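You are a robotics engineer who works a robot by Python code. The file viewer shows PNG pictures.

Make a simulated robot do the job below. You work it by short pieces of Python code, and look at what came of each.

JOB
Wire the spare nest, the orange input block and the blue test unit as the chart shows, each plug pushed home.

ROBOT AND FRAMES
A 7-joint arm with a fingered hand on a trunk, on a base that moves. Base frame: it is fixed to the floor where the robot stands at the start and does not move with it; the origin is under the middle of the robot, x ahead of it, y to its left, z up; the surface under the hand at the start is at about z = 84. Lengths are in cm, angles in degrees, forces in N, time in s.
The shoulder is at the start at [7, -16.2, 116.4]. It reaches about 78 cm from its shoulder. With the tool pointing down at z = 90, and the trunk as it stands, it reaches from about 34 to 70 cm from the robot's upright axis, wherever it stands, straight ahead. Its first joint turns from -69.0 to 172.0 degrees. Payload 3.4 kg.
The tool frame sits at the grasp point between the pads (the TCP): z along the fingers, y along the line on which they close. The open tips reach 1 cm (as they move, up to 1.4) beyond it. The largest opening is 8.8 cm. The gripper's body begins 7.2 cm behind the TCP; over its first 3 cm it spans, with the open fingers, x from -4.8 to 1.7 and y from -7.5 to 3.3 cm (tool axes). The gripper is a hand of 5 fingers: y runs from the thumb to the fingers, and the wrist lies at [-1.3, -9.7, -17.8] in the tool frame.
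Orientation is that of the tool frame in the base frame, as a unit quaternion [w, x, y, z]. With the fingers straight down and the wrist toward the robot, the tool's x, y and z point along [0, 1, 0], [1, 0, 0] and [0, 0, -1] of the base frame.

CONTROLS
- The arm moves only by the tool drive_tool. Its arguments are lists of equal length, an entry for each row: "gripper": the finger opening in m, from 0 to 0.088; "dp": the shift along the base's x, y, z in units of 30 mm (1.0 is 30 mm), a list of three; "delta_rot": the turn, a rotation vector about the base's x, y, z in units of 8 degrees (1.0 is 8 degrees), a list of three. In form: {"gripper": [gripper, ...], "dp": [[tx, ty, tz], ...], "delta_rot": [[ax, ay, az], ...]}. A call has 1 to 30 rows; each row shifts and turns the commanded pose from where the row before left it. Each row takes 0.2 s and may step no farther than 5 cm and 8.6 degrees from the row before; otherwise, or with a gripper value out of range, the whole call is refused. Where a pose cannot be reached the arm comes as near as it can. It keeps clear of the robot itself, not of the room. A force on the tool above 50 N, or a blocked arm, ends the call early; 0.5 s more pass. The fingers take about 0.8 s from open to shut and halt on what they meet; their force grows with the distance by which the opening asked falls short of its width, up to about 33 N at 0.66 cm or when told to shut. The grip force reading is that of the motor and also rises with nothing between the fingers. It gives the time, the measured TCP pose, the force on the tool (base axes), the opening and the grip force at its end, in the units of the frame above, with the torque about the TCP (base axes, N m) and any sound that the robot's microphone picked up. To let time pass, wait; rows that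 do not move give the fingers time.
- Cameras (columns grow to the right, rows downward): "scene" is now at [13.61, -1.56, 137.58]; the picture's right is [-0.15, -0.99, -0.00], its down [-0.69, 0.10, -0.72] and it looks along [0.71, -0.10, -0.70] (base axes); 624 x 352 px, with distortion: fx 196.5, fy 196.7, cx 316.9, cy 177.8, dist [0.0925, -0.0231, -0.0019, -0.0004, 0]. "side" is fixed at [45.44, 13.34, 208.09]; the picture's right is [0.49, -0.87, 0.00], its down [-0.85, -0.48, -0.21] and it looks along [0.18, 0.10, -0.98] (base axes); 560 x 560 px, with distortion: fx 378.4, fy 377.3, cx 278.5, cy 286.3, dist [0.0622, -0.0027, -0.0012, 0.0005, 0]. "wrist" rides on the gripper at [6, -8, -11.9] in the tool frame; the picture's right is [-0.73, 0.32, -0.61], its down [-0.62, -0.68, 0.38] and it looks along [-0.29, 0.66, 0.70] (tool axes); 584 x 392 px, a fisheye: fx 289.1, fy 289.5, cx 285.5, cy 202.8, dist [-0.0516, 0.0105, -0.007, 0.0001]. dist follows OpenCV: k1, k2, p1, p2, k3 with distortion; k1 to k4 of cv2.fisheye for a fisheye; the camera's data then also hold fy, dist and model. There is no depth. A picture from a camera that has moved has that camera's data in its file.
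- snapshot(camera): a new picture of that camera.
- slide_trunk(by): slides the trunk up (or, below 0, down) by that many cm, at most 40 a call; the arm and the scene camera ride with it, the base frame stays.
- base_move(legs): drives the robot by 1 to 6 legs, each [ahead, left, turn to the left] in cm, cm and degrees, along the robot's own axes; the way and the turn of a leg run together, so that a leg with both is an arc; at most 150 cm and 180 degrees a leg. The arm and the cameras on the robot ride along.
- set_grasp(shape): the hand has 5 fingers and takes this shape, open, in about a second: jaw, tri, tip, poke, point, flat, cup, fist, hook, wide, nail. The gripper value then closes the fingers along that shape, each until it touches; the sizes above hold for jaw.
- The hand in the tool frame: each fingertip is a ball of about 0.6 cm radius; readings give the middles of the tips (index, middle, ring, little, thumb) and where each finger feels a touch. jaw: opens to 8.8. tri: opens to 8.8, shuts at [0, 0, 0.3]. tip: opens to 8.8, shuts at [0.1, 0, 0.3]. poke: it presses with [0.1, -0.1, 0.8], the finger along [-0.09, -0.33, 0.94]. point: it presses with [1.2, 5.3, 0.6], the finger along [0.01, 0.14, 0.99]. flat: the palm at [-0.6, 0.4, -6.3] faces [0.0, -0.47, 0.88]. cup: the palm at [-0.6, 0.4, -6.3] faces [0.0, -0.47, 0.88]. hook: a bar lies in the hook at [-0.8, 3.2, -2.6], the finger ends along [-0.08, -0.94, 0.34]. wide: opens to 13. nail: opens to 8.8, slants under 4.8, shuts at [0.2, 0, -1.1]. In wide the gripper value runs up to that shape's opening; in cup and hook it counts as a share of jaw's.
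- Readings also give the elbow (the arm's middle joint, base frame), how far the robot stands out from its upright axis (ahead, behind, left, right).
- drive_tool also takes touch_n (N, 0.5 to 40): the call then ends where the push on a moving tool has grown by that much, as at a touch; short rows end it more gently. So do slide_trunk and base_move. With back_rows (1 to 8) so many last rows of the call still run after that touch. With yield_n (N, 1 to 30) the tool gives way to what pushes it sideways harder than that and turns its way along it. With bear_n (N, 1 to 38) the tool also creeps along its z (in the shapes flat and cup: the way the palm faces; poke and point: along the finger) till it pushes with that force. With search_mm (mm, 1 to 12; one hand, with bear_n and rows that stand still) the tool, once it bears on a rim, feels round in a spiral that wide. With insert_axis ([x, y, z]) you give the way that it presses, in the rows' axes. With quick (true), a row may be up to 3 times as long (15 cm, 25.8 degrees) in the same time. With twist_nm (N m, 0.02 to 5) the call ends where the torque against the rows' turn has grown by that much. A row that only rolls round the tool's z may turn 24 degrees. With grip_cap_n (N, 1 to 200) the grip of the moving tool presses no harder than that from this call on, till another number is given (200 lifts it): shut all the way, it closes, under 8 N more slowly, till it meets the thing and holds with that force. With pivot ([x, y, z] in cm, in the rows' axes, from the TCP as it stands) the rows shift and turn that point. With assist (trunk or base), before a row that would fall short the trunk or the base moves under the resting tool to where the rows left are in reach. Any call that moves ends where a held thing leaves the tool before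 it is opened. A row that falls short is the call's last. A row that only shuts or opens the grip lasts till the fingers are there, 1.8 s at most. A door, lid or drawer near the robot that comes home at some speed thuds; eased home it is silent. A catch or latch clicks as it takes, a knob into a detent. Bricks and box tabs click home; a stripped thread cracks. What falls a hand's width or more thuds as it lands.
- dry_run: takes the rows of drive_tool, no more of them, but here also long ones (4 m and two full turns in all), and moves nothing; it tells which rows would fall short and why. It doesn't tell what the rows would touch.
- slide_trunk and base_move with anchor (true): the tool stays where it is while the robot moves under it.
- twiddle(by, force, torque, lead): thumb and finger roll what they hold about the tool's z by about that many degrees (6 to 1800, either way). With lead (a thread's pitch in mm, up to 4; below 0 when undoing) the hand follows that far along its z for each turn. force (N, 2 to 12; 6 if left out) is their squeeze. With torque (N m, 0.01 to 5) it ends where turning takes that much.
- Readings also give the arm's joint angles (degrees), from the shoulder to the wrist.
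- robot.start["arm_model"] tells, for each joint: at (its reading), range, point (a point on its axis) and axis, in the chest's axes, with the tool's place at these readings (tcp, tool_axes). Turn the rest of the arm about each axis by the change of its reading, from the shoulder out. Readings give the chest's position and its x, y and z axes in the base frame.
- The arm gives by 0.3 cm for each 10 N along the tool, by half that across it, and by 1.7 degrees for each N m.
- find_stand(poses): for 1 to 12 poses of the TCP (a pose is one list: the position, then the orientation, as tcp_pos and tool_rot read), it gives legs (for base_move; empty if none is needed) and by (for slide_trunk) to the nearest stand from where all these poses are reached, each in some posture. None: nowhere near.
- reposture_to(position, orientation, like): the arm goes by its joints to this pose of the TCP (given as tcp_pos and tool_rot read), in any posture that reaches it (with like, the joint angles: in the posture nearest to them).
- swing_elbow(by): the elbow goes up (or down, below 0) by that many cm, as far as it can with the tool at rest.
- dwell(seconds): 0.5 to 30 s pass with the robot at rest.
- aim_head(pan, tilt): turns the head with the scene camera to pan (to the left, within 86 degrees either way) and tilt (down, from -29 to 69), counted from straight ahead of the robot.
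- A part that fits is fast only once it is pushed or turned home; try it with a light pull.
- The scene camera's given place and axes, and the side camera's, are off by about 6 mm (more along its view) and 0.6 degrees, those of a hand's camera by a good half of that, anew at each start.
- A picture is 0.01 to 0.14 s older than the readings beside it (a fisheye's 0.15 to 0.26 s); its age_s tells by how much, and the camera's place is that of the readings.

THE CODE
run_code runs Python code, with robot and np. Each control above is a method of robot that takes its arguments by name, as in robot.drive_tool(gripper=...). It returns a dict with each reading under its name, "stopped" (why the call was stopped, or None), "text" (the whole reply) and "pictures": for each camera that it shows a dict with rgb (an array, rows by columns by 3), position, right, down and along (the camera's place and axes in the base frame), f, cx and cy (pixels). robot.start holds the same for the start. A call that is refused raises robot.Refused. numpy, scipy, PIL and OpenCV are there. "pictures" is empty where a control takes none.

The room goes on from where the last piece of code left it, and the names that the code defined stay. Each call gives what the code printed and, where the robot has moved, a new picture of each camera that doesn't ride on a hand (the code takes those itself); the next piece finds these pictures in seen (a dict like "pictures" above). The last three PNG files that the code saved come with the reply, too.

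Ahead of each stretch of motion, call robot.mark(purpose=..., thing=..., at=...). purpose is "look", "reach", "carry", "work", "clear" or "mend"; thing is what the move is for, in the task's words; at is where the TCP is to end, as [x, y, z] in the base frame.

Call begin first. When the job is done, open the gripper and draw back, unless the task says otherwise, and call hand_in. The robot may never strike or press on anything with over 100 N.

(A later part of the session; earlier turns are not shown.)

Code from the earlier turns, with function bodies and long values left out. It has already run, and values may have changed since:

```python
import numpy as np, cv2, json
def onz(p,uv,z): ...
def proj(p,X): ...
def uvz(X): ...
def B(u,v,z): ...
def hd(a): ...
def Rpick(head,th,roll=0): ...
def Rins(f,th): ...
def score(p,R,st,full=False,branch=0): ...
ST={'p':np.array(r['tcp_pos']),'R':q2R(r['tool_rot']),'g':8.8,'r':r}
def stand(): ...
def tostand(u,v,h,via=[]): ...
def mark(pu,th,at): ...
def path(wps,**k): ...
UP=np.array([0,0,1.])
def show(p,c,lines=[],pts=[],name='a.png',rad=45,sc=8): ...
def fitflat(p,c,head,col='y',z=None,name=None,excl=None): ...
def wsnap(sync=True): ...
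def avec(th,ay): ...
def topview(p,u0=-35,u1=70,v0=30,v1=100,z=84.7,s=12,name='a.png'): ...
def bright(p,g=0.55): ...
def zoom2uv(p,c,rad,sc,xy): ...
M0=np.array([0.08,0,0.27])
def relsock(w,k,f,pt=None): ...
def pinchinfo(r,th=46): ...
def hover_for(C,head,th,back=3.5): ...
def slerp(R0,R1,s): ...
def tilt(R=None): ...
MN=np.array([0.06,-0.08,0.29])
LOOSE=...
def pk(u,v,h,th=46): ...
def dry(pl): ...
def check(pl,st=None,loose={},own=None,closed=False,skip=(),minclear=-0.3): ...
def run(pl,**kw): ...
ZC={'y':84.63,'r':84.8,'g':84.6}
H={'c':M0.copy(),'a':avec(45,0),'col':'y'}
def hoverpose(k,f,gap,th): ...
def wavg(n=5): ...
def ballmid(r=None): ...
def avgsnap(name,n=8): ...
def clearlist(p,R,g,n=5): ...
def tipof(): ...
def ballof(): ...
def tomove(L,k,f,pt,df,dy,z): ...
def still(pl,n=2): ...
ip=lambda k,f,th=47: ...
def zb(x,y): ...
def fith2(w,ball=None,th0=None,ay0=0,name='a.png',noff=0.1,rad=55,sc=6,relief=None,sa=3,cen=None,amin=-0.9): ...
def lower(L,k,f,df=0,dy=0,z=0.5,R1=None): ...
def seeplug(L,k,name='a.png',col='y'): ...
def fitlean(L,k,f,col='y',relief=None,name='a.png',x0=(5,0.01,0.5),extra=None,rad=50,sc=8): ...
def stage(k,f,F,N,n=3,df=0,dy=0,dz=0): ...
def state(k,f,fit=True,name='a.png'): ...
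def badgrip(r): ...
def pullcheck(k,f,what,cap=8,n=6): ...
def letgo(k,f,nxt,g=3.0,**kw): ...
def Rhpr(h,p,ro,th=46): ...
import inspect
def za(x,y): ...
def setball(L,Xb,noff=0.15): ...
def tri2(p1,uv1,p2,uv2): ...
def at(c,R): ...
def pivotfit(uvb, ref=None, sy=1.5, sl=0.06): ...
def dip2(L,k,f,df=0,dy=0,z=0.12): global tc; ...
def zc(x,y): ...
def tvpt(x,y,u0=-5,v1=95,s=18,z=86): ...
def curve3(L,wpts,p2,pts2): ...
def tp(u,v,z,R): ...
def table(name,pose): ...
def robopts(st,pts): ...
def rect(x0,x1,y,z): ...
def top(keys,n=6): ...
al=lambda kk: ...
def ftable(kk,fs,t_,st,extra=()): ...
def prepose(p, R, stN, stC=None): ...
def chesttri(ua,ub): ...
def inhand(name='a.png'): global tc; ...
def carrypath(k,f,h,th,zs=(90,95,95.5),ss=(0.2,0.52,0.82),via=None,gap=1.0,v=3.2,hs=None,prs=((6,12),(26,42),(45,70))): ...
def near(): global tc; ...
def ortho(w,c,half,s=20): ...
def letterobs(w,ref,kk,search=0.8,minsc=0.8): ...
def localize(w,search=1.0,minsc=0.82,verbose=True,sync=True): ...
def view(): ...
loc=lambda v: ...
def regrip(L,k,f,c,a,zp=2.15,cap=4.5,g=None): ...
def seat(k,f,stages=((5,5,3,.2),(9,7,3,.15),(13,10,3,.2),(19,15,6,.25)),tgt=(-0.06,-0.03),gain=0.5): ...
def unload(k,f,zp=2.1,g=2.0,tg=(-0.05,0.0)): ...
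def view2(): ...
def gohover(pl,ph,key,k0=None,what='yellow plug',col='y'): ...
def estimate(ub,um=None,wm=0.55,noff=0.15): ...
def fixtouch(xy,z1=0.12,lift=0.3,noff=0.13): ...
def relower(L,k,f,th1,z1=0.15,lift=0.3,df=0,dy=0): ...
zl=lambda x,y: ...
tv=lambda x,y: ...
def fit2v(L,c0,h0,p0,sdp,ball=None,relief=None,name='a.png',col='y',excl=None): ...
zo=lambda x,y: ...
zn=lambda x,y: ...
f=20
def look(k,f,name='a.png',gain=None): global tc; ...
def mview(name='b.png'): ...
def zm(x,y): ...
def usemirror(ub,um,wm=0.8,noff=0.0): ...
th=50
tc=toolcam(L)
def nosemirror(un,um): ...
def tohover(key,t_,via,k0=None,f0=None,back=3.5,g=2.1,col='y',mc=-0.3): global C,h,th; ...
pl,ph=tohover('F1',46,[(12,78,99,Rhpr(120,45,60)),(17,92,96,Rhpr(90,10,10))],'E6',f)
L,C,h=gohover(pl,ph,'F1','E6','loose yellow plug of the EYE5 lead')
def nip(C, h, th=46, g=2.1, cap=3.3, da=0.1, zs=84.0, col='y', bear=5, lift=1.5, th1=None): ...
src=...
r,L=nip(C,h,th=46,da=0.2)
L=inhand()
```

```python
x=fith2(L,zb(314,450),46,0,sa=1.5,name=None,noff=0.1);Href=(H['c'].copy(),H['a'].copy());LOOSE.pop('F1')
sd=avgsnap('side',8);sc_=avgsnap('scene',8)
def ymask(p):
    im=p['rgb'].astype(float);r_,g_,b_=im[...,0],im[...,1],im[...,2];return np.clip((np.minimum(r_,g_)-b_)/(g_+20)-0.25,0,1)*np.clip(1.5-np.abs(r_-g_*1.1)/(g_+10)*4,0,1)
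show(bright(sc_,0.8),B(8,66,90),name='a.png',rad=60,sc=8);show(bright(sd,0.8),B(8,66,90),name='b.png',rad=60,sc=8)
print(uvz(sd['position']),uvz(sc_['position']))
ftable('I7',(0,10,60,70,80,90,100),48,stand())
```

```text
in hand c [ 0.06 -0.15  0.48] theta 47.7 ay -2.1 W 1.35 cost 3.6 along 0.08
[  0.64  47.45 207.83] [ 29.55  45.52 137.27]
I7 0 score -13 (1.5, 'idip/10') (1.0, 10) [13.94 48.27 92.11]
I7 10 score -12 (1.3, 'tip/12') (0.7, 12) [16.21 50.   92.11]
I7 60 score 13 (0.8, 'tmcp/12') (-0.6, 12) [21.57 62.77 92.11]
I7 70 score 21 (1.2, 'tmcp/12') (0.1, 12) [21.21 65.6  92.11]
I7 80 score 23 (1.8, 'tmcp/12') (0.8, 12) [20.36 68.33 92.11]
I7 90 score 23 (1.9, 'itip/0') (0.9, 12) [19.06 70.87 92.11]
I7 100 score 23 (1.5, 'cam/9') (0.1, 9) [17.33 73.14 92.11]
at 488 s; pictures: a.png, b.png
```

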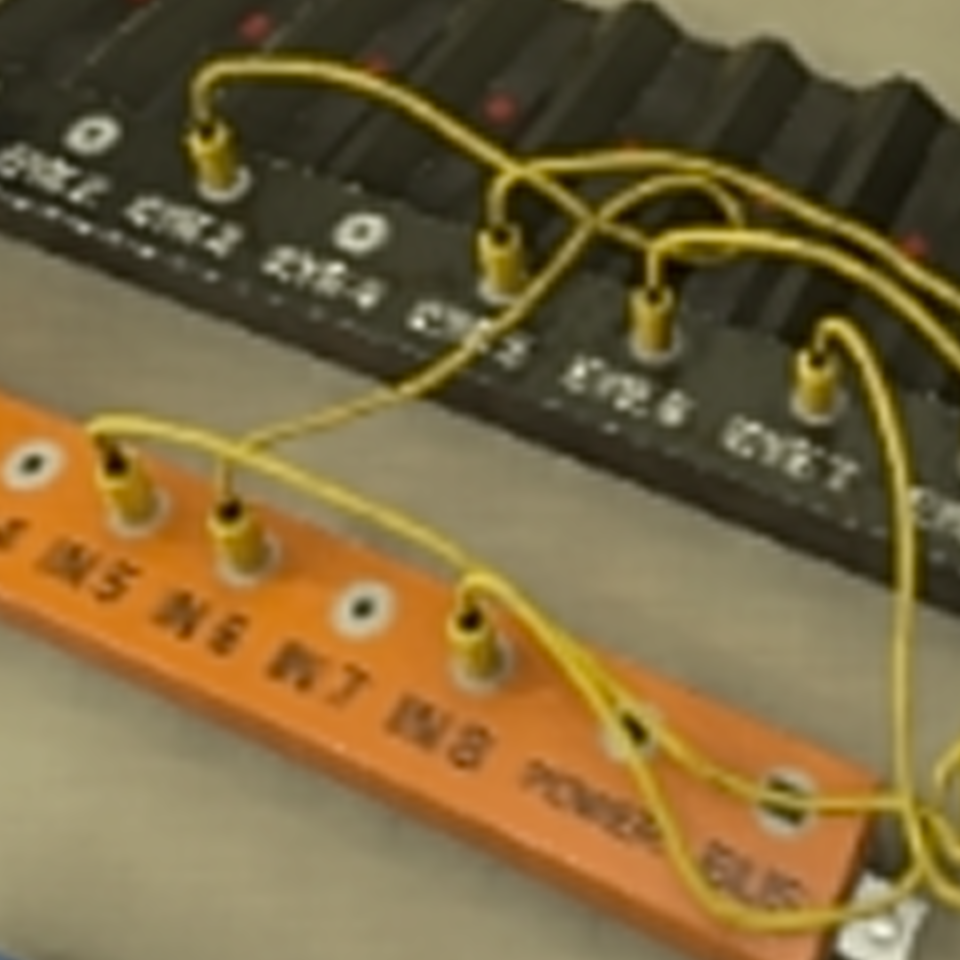

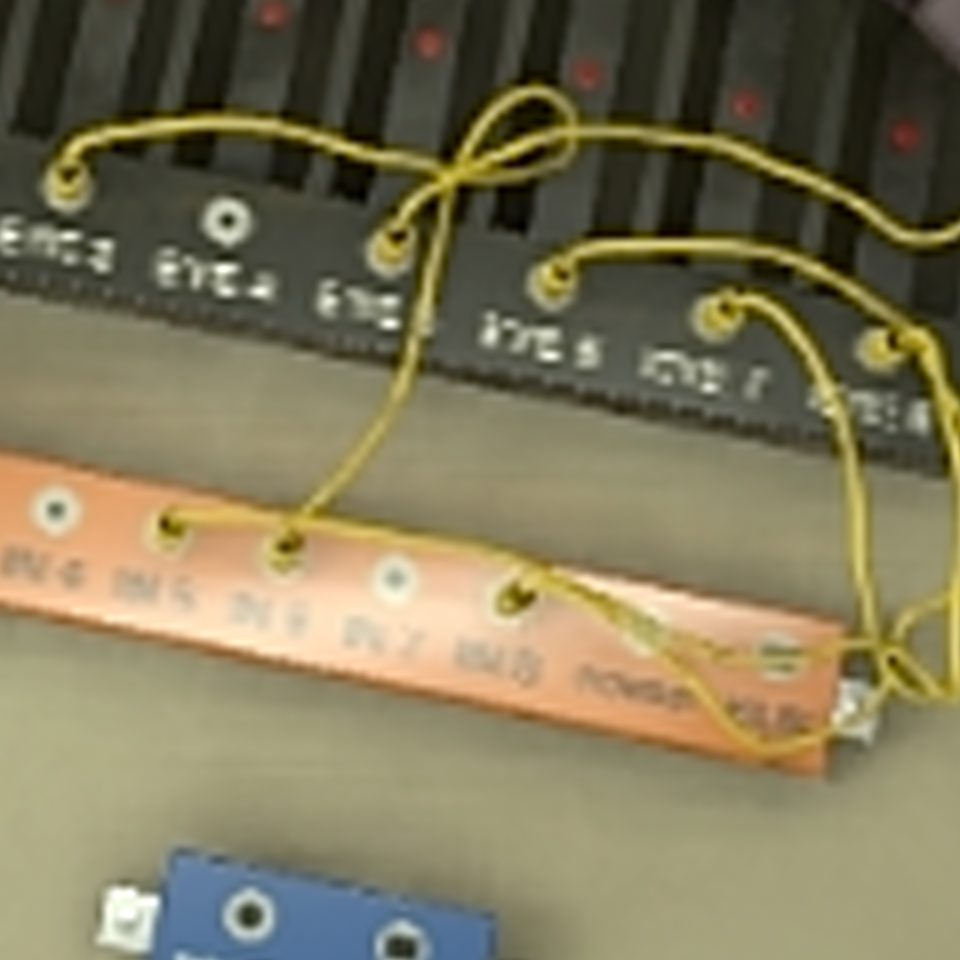

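```python
def curve2(p1,pts1,p2,pts2):
    pts2=np.array(pts2,float);t=np.linspace(0,len(pts2)-1,300);P=np.c_[np.interp(t,range(len(pts2)),pts2[:,0]),np.interp(t,range(len(pts2)),pts2[:,1])];out=[]
    for w in pts1:
        zs=np.linspace(84.2,99,150);X=np.array([onz(p1,w,z)[0] for z in zs]);D=np.linalg.norm(proj(p2,X)[:,None]-P[None],axis=2).min(1);j=D.argmin();out.append(np.r_[uvz(X[j]),D[j]].round(1))
    return np.array(out)
za_=lambda q:zoom2uv(sc_,B(8,66,90),60,8,q);zb_=lambda q:zoom2uv(sd,B(8,66,90),60,8,q)
Cleg=curve2(sd,[zb_(q) for q in [(220,515),(300,522),(400,540),(480,553),(560,590),(640,635),(720,658),(780,655),(860,645)]],sc_,[za_(q) for q in [(95,430),(150,430),(240,455),(330,497),(420,540),(480,580),(560,650),(630,715),(700,775),(780,800),(890,803)]]);print(Cleg)
Bleg=curve2(sd,[zb_(q) for q in [(540,575),(600,605),(660,655),(720,715),(770,750),(850,715)]],sc_,[za_(q) for q in [(475,580),(520,600),(570,665),(630,750),(680,860),(730,915),(820,920),(900,890)]]);print(Bleg)
print(curve2(sd,[zb_(q) for q in [(760,303),(820,380),(850,470),(865,580),(890,665)]],sc_,[za_(q) for q in [(830,325),(860,345),(895,430),(905,550),(903,700),(910,830)]]))
```

```text
[[-2.  62.5 92.5  0. ]
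 [ 1.  62.9 92.6  0. ]
 [ 4.9 63.1 91.8  0.1]
 [ 8.1 63.4 90.1  0.1]
 [11.4 62.6 90.5  0.1]
 [14.5 61.3 92.   0. ]
 [18.3 61.6 87.4  0.1]
 [20.8 62.3 86.5  0.1]
 [23.7 63.2 87.2  0.4]]
[[10.5 63.  90.5  0. ]
 [13.2 62.5 88.8  0.6]
 [15.1 60.4 94.5  0.1]
 [18.3 59.1 90.3  0.1]
 [20.7 58.4 88.   0.1]
 [23.8 60.5 86.6  0. ]]
[[16.9 74.9 92.3  0. ]
 [18.7 71.1 98.   0. ]
 [21.5 69.3 91.2  0.1]
 [23.1 65.5 89.4  0.1]
 [24.5 62.4 89.7  0. ]]
at 488 s; pictures: none, as the robot has not moved
```

```python
res=[]
for u in range(18,34,2):
  for v in range(14,23,1):
    for hh in (20,25,32,40,45,50):
      stx=(u,v,hh,116)
      s_=[float(score(*q,stx)) for q in (pk(*LOOSE['D1'],46),ip('I7',8,48),ip('I4',5,48))];res.append((round(min(s_),1),stx,np.round(s_)))
res.sort(key=lambda q:-q[0]);print(res[:8])
```

```text
[(14.4, (26, 16, 45, 116), array([15., 14., 16.])), (14.1, (26, 17, 40, 116), array([15., 14., 16.])), (14.1, (28, 16, 50, 116), array([16., 14., 15.])), (13.7, (24, 18, 32, 116), array([14., 14., 16.])), (13.6, (30, 16, 50, 116), array([14., 14., 17.])), (13.3, (22, 18, 32, 116), array([16., 13., 15.])), (13.0, (24, 17, 40, 116), array([17., 13., 15.])), (12.8, (26, 15, 50, 116), array([13., 13., 16.]))]
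at 488 s; pictures: none, as the robot has not moved
```

```python
S2=(24,18,33,116);k='I7';f=8;th=48
def at(u,v,z,R): return (B(u,v,z)-R@M0,R,0)
Rm=Rhpr(105,48,76,th);pm=B(5,67,99)-Rm@M0;pp,Rp=prepose(pm,Rm,S2);print(uvz(pp))
wps=[at(17.5,104.5,89.5,Rhpr(55,4,6,th)),at(15,97,95,Rhpr(82,16,28,th)),at(15,89,98.5,Rhpr(100,32,55,th)),(pp,Rp,0)]
pl=path(wps,blend=2.5,v=3.2);print([round(float(score(p,R,stand()))) for p,R,_ in pl]);check(pl,closed=True,loose=LOOSE)
ph,Rh=hoverpose(k,f,1.0,th)
wps2=[at(5.2,61.5,96.5,Rhpr(105,70,82,th)),(ph-hd(f)*0.8+UP*1.3,Rh,0),(ph,Rh,0)]
pl2=path(wps2,p0=pm,R0=Rm,blend=1.5,v=3);print([round(float(score(p,R,S2))) for p,R,_ in pl2])
```

```text
[16.8  82.66 99.12]
[13, 14, 16, 17, 17, 17, 16, 15, 15, 15, 16, 18, 21, 23, 24, 23, 21, 18, 17, 16]
n 20 min score 13.0 clear (4.7, 'lpip/D1') at row 0
[15, 13, 10, 8, 7, 8, 10, 11, 12]
at 488 s; pictures: scene, side
```

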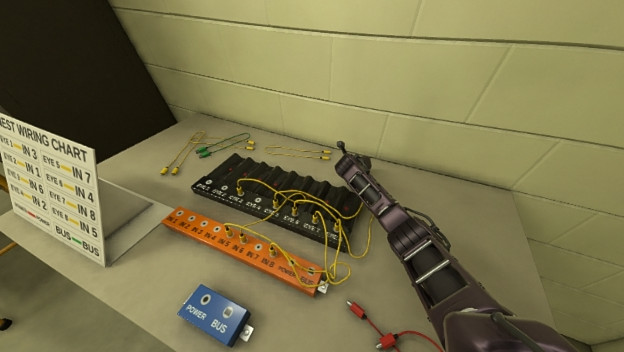

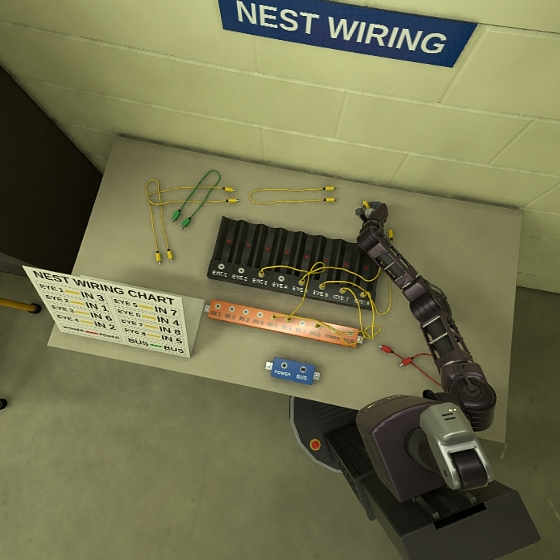

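```python
mark('carry','yellow plug to IN7',ph);r=run(pl,grip_cap_n=4);pinchinfo(r,th)
if not r['stopped'] and not badgrip(r):
    r=tostand(*S2[:3]);pinchinfo(r,th);L=inhand();print(uvz(r['elbow']))
```

```text
t 492.3 uvz [16.87 82.59 98.97] err [-0.05 -0.09 -0.15] [ 0.23  0.22 -0.55] F [0.7, 0.1, 0.3] open 0.83 3.1 q [ 48.  61. -69. 132. -15. -42.  56.] stop None
   | touch: [[0.11, 0.65, 0.41], -, -, -, [0.11, -0.71, 0.31]]
   | joints allow a turn about the tool's z of: [90.0, -70.0]
   index centre f 0.10 y 1.01 a 0.09 contact-centre f -0.01 y -0.36 a 0.03
   thumb centre f -0.03 y -1.25 a 0.01 contact-centre f 0.04 y 0.54 a 0.04
t 494.3 uvz [ 4.95 66.59 99.1 ] err [0. 0. 0.] [0. 0. 0.] F [-1.1, -0.9, 0.4] open 0.73 2.9 q [ 49.  60. -69. 132. -15. -43.  55.] stop None
   | touch: [[0.13, 0.75, 0.41], -, -, -, [0.11, -0.67, 0.33]]
stand [ 24.   17.5  33.2 115.9]
   index centre f 0.10 y 1.01 a 0.09 contact-centre f -0.03 y -0.26 a 0.04
   thumb centre f -0.03 y -1.25 a 0.01 contact-centre f 0.06 y 0.58 a 0.05
[ 47.38  58.33 105.07]
at 495 s; pictures: scene, side, a.png
```

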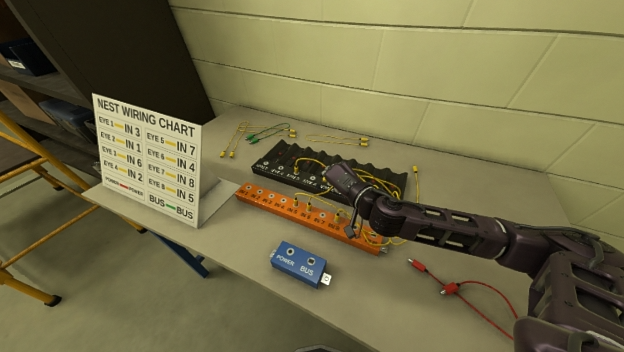

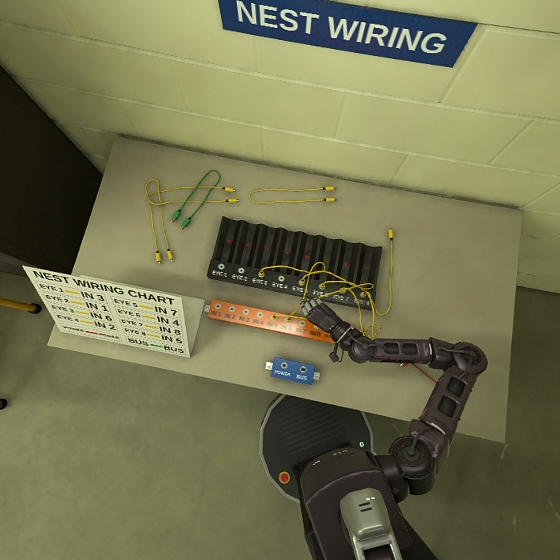

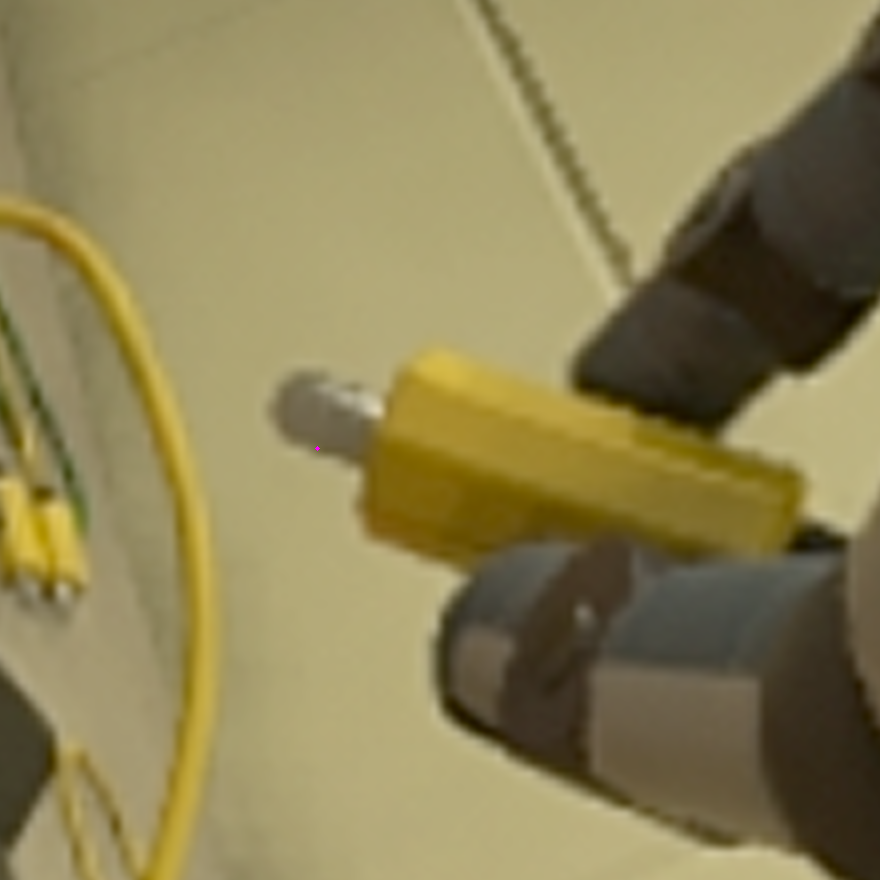

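```python
pl=still(path(wps2,blend=1.5,v=3));check(pl,closed=True);r=run(pl);L=look(k,f)
sd=avgsnap('side',6);topview(sd,-15,40,50,105,90,16,'b.png');
```

```text
n 11 min score 7.7 clear (1.9, 'idip/10') at row 8
t 496.9 uvz [ 4.8  61.5  90.67] err [-0.32  0.13  0.07] [-0.21 -0.03  0.03] F [-0.5, -0.6, 0.5] open 0.73 2.9 q [ 63.  48. -90. 134.   8. -69.  16.] stop None
   | mean force: [-0.12, 0.33, -0.46]
   | touch: [[0.06, 0.73, 0.41], -, -, -, [0.09, -0.8, 0.31]]
   | joints allow a turn about the tool's z of: [110.0, -170.0]
   index centre f 0.10 y 1.01 a 0.09 contact-centre f 0.02 y -0.28 a -0.01
   thumb centre f -0.03 y -1.25 a 0.01 contact-centre f 0.06 y 0.45 a 0.03
rings ['I3', 'I4', 'I7'] letters 0 shift uvz [-0.15  0.   -0.2 ] rot [-0.02 -0.   -0.07] rms px 0.05
at 497 s; pictures: scene, side, a.png, b.png
```

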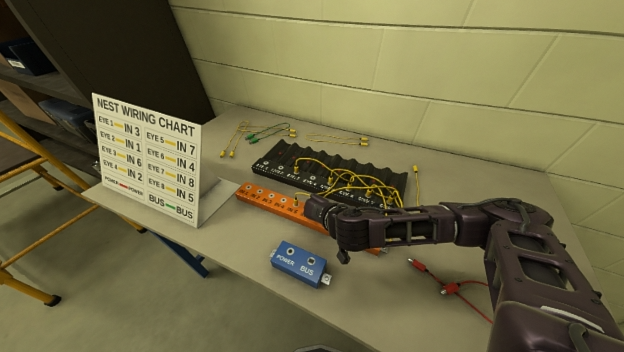

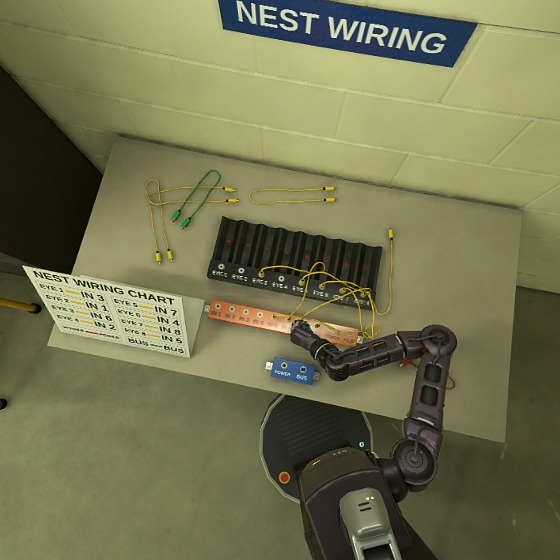

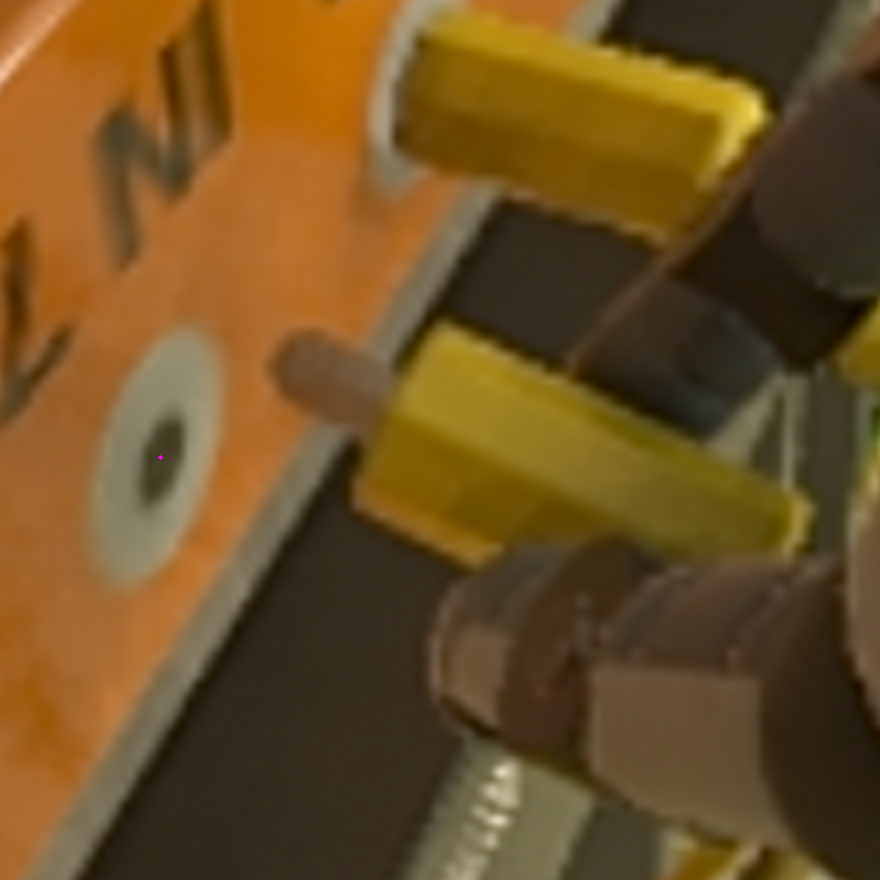

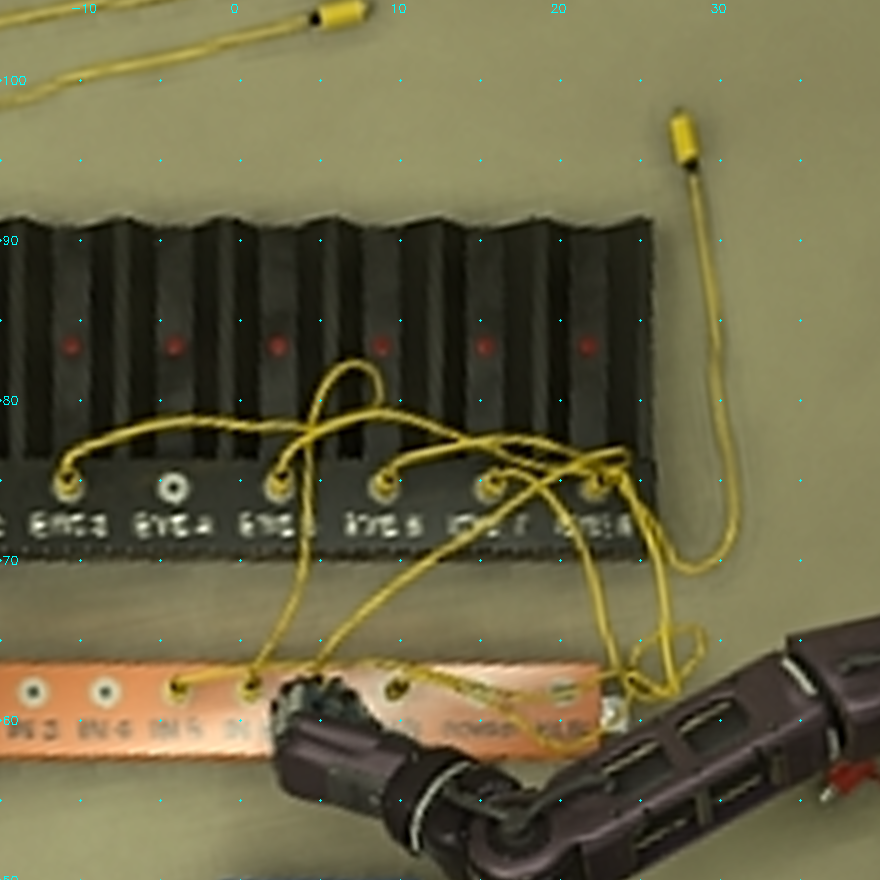

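```python
pivotfit(zb(308,365),sy=3);print(relsock(L,k,f,ballof()),tilt())
x=fith2(L,zb(308,365),70,0,sa=6,name='b.png',noff=0.1,rad=45,sc=9);print(relsock(L,k,f,ballof()),tilt())
show(bright(tc,0.7),M0+avec(60,0)*0.6,name='a.png',rad=40,sc=12);
```

```text
pivot [24.01  0.13  0.11 -0.    0.  ] theta 71.6 ay -0.4 cost 2.5
[-1.09  0.4   1.21] 23.719215918315125
in hand c [ 0.21 -0.13  0.48] theta 67.1 ay 1.6 W 1.38 cost 5.8 along 0.17
[-0.96  0.5   1.14] 19.188346624528858
at 497 s; pictures: b.png, a.png
```

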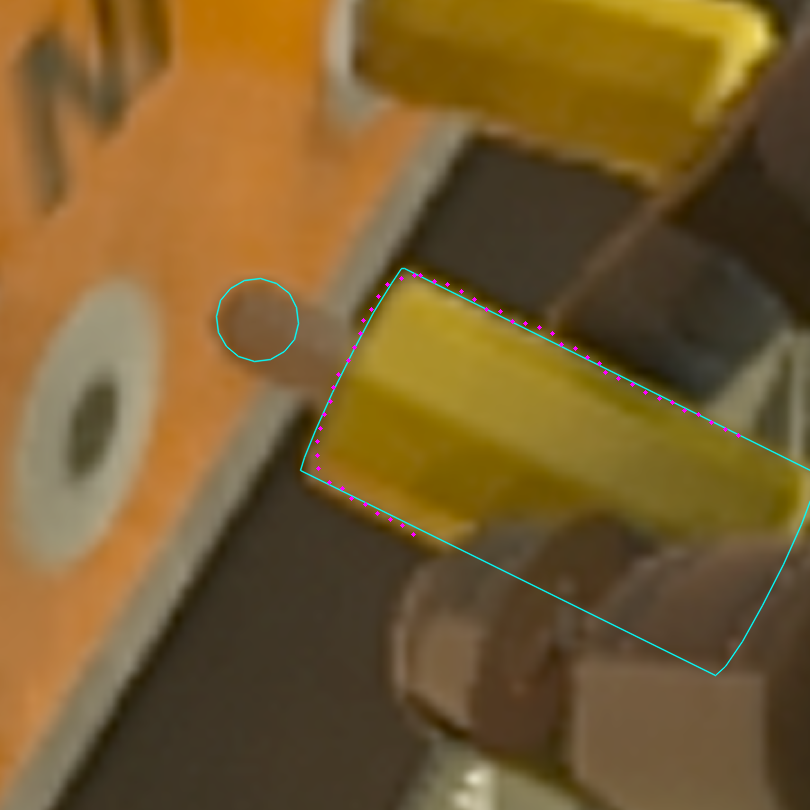

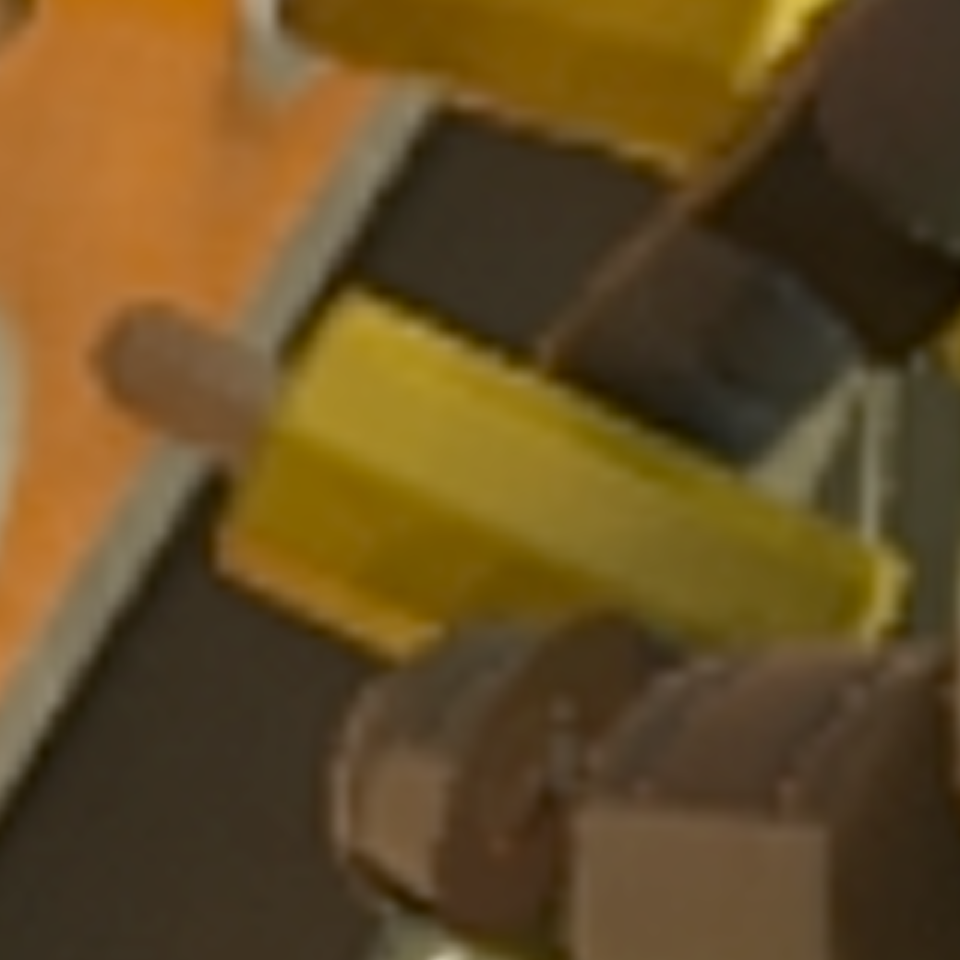

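```python
th=50;pl=lower(L,k,f,-0.05,-0.03,0.55,Rins(f,th));print(clearlist(pl[-1][0]-UP*0.6,pl[-1][1],1.3));mark('work','yellow plug into IN7',pl[-1][0]-[0,0,1.2]);r=run(pl);L=look(k,f)
```

```text
[(1.0, 'tip', 12), (1.3, 'idip', 10), (1.42, 'itip', 0), (1.43, 'tmcp', 12), (1.49, 'ttip', 0)]
t 498.3 uvz [ 5.4  62.47 90.13] err [ 0.12 -0.26  0.21] [ 0.13 -0.05  0.02] F [0.5, 0.1, 0.4] open 0.73 2.7 q [ 62.  49. -90. 133.   4. -67.  16.] stop None
   | mean force: [0.06, 0.04, -0.55]
   | touch: [[0.07, 0.66, 0.39], -, -, -, [0.11, -0.71, 0.3]]
   | joints allow a turn about the tool's z of: [120.0, -160.0]
   index centre f 0.15 y 1.11 a 0.11 contact-centre f -0.05 y -0.45 a -0.04
   thumb centre f -0.03 y -1.25 a 0.01 contact-centre f 0.04 y 0.54 a 0.03
rings ['I3', 'I4', 'I7'] letters 9 shift uvz [-0.19 -0.03 -0.23] rot [ 0.02  0.01 -0.03] rms px 0.10
at 498 s; pictures: scene, side, a.png
```

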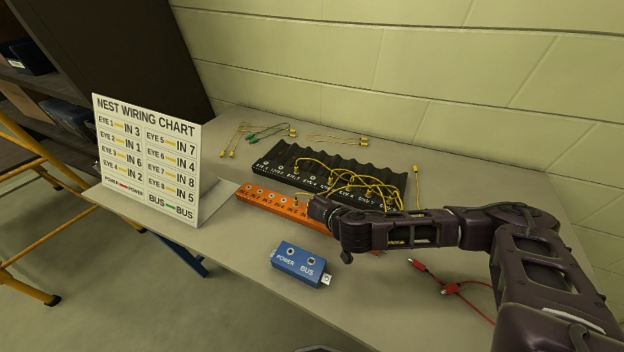

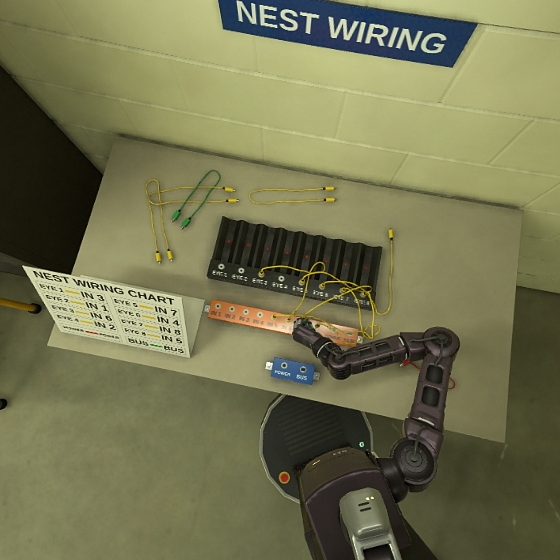

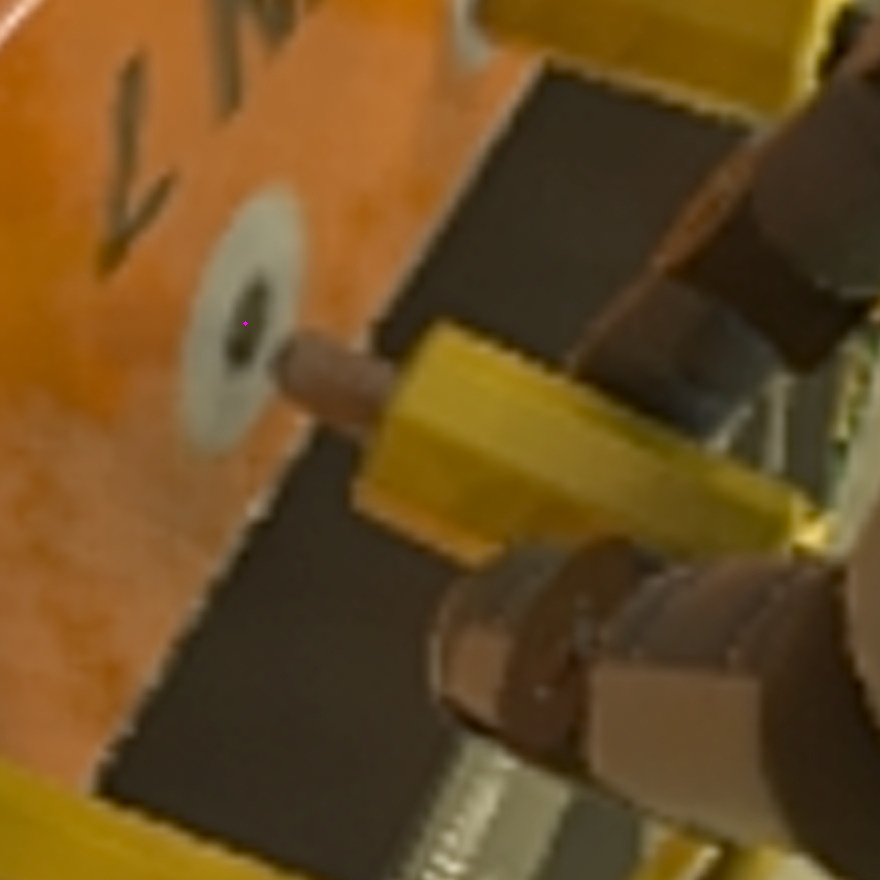

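```python
print(relsock(L,k,f,ballof()))
R=ST['R'];p1=tomove(L,k,f,ballof(),-0.08,-0.02,0.17);p0=ST['p'].copy();d=p1-p0
r=run(still([(p0+d*[1,1,0.3],R,0),(p1,R,0)]),grip_cap_n=4.5);pinchinfo(r,th);L=near()
```

```text
[ 0.01 -0.16  0.56]
t 499.3 uvz [ 5.32 62.37 89.72] err [ 0.04 -0.2   0.18] [-0.   -0.01  0.02] F [0.7, -0.5, 0.6] open 0.73 2.9 q [ 61.  49. -90. 132.   4. -66.  16.] stop None
   | mean force: [-0.19, -0.02, 1.08]
   | touch: [[0.1, 0.71, 0.42], -, -, -, [0.19, -0.72, 0.36]]
   | joints allow a turn about the tool's z of: [120.0, -160.0]
   index centre f 0.12 y 0.92 a 0.11 contact-centre f -0.01 y -0.21 a 0.00
   thumb centre f -0.03 y -1.25 a 0.01 contact-centre f 0.03 y 0.53 a 0.13
rings ['I3', 'I4'] letters 9 shift uvz [-0.11  0.05 -0.14] rot [ 0.06  0.01 -0.04] rms px 0.06
F [-0.18  0.06  1.08] model ball [ 0.05 -0.12  0.22] pinch [ 0.6  -0.22  2.32]
at 499 s; pictures: scene, side, a.png
```

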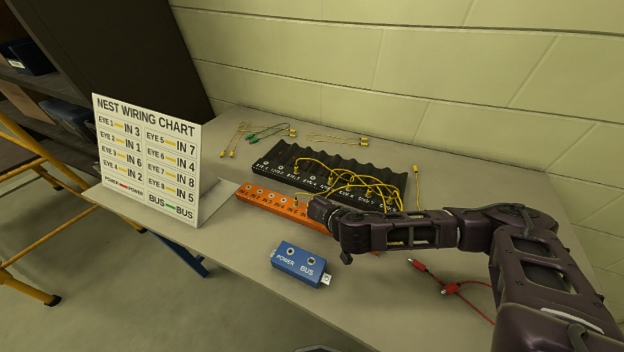

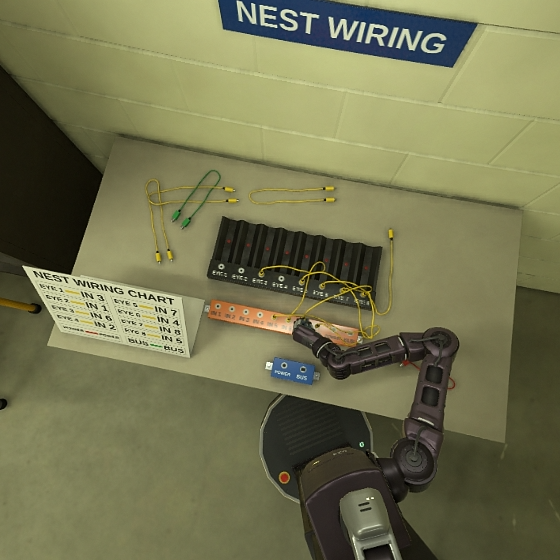

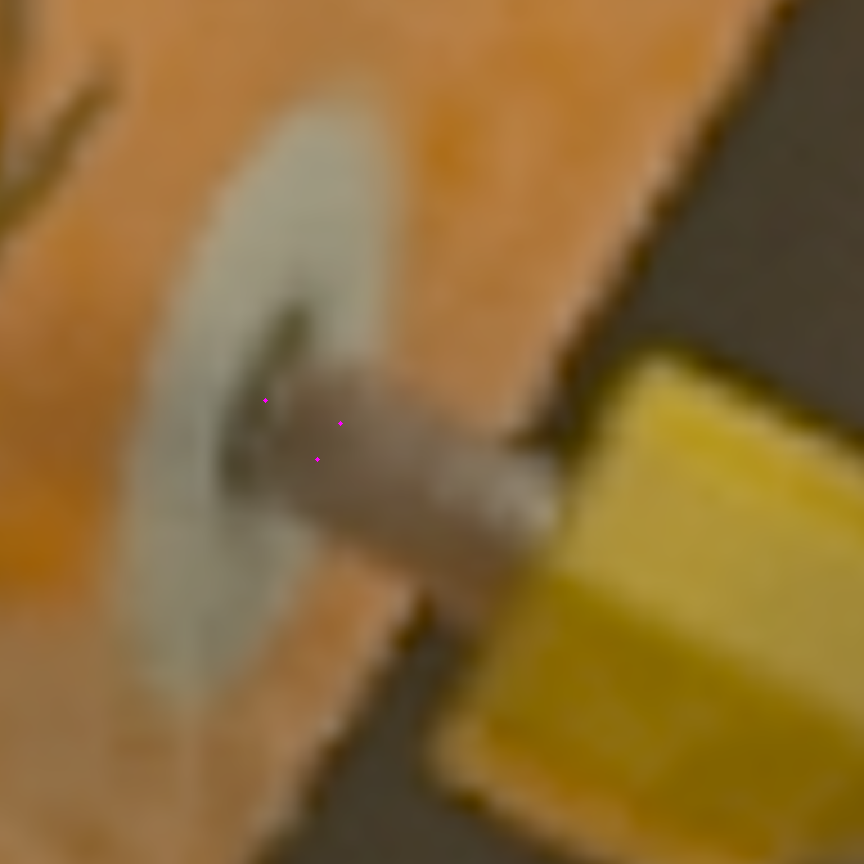

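```python
R=ST['R'];p0=ST['p'].copy();dv=-hd(f)*0.62+hd(f+90)*0.15
pl=[(p0-UP*0.15+hd(f+90)*0.05,R,0)]*2+[(p0-UP*0.15+dv*s,R,0) for s in (0.2,0.45,0.7,0.9,1,1,1)]
r=run(pl,bear_n=3,insert_axis=[0,0,-1],grip_cap_n=4.5);pinchinfo(r,th);L=view2()
```

```text
t 501.4 uvz [ 5.32 61.83 89.62] err [-0.01 -0.2   0.18] [-0.08 -0.    0.04] F [0.6, -0.2, 2.1] open 0.63 4.3 q [ 61.  48. -90. 133.   3. -68.  16.] stop None
   | mean force: [1.01, -0.36, 2.41]
   | touch: [[0.08, 0.75, 0.4], -, -, -, [0.17, -0.74, 0.34]]
   | joints allow a turn about the tool's z of: [120.0, -160.0]
   index centre f 0.13 y 1.09 a -0.02 contact-centre f -0.03 y -0.34 a 0.10
   thumb centre f -0.05 y -1.05 a -0.03 contact-centre f 0.05 y 0.31 a 0.14
rings ['I4'] letters 8 shift uvz [-0.12  0.   -0.24] rot [ 0.01 -0.   -0.05] rms px 0.06
F [ 0.76 -0.76  2.41] pinch [-0.06  0.12  2.17]
at 501 s; pictures: scene, side, a.png
```

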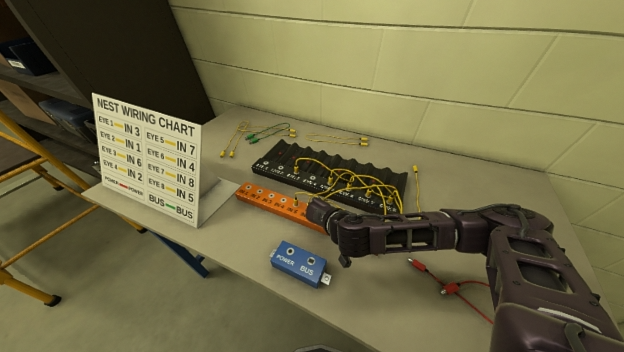

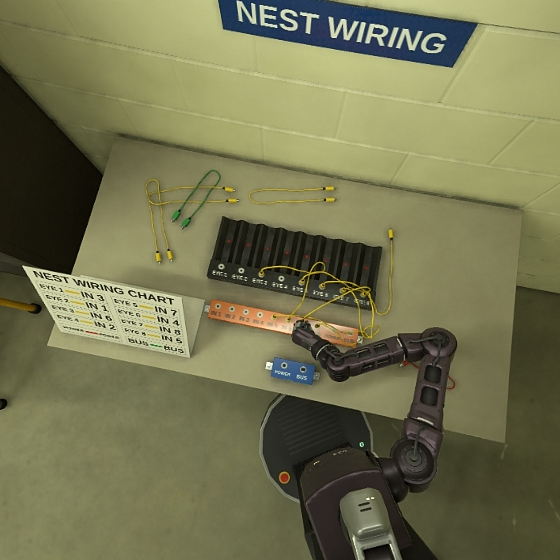

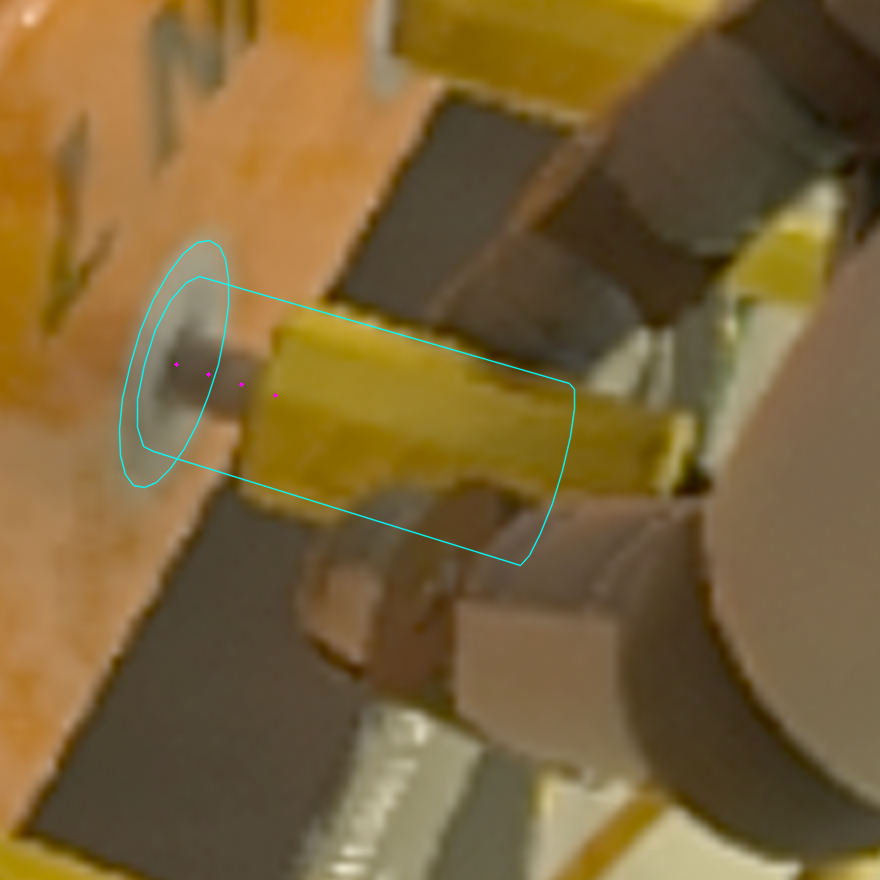

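```python
r=stage(k,f,5,5.5,n=3,dz=.1,df=-0.08,dy=-0.18);L=view2()
if not badgrip(r): ok,L=seat(k,f,stages=((9,7.5,3,.2),(13,10,3,.25),(19,14,6,.25)),tgt=(-0.12,-0.1),gain=0.6)
```

```text
t 502.2 uvz [ 5.43 61.76 89.49] err [-0.01 -0.12  0.24] [ 0.22 -0.03 -0.15] F [0.0, -0.5, 4.4] open 0.79 6.1 q [ 60.  49. -90. 133.   2. -68.  16.] stop None
   | mean force: [0.67, 0.11, 3.28]
   | touch: [[0.06, 0.72, 0.31], -, -, -, [-0.01, -0.67, 0.3]]
   | joints allow a turn about the tool's z of: [120.0, -160.0]
   index centre f 0.08 y 0.96 a 0.15 contact-centre f -0.04 y -0.24 a -0.14
   thumb centre f -0.05 y -1.05 a -0.03 contact-centre f 0.13 y 0.38 a -0.02
rings ['I4'] letters 8 shift uvz [-0.14 -0.05 -0.2 ] rot [-0.02 -0.01  0.07] rms px 0.12
F [ 0.65 -0.19  3.28] pinch [-0.16 -0.05  2.02]
t 503.2 uvz [ 5.45 61.82 89.23] err [ 0.04 -0.17  0.15] [ 0.12 -0.15  0.06] F [-0.2, 0.5, 5.9] open 0.65 7.5 q [ 60.  49. -90. 133.   2. -67.  17.] stop None
   | mean force: [1.0, 0.14, 6.16]
   | touch: [[0.15, 0.72, 0.37], -, -, -, [0.03, -0.66, 0.24]]
   | joints allow a turn about the tool's z of: [120.0, -160.0]
   index centre f 0.18 y 1.06 a 0.03 contact-centre f -0.15 y -0.34 a 0.08
   thumb centre f -0.11 y -1.04 a -0.00 contact-centre f 0.12 y 0.38 a -0.05
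rings ['I4'] letters 8 shift uvz [-0.13 -0.03 -0.19] rot [ 0.02  0.   -0.01] rms px 0.14
F [ 0.96 -0.3   6.16] pinch [-0.15 -0.05  1.9 ]
t 504.0 uvz [ 5.6  61.71 89.06] err [-0.02 -0.28  0.19] [ 0.08 -0.05  0.09] F [-0.4, 0.3, 10.1] open 0.73 10.1 q [ 59.  49. -90. 132.   1. -67.  17.] stop None
   | mean force: [-0.06, 1.35, 10.28]
   | touch: [[0.16, 0.77, 0.3], -, -, -, [0.02, -0.62, 0.18]]
   | joints allow a turn about the tool's z of: [120.0, -160.0]
   index centre f 0.11 y 0.96 a 0.09 contact-centre f -0.14 y -0.19 a -0.01
   thumb centre f 0.03 y -0.96 a -0.11 contact-centre f -0.06 y 0.34 a 0.00
rings ['I4'] letters 8 shift uvz [-0.23 -0.   -0.18] rot [ 0.02  0.   -0.13] rms px 0.13
F [ 0.52  1.25 10.28] pinch [-0.11 -0.05  1.69]
t 505.5 uvz [ 5.34 61.7  88.34] err [-0.09 -0.04 -0.29] [ 0.1  -0.18  0.16] F [0.4, -0.2, 15.2] open 0.62 13.5 q [ 58.  48. -91. 132.  -1. -66.  17.] stop None
   | mean force: [0.0, -0.11, 13.07]
   | touch: [[0.05, 0.8, 0.38], -, -, -, [-0.07, -0.57, 0.13]]
   | joints allow a turn about the tool's z of: [120.0, -160.0]
   | heard: snap
   index centre f 0.11 y 0.96 a 0.09 contact-centre f -0.00 y -0.16 a -0.04
   thumb centre f 0.04 y -1.01 a -0.23 contact-centre f -0.05 y 0.44 a 0.03
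rings [] letters 6 shift uvz [-0.05 -0.03 -0.15] rot [ 0.05  0.01 -0.07] rms px 0.24
F [-0.05 -0.1  13.07] pinch [-0.22 -0.08  1.02]
SNAP
at 506 s; pictures: scene, side, a.png
```

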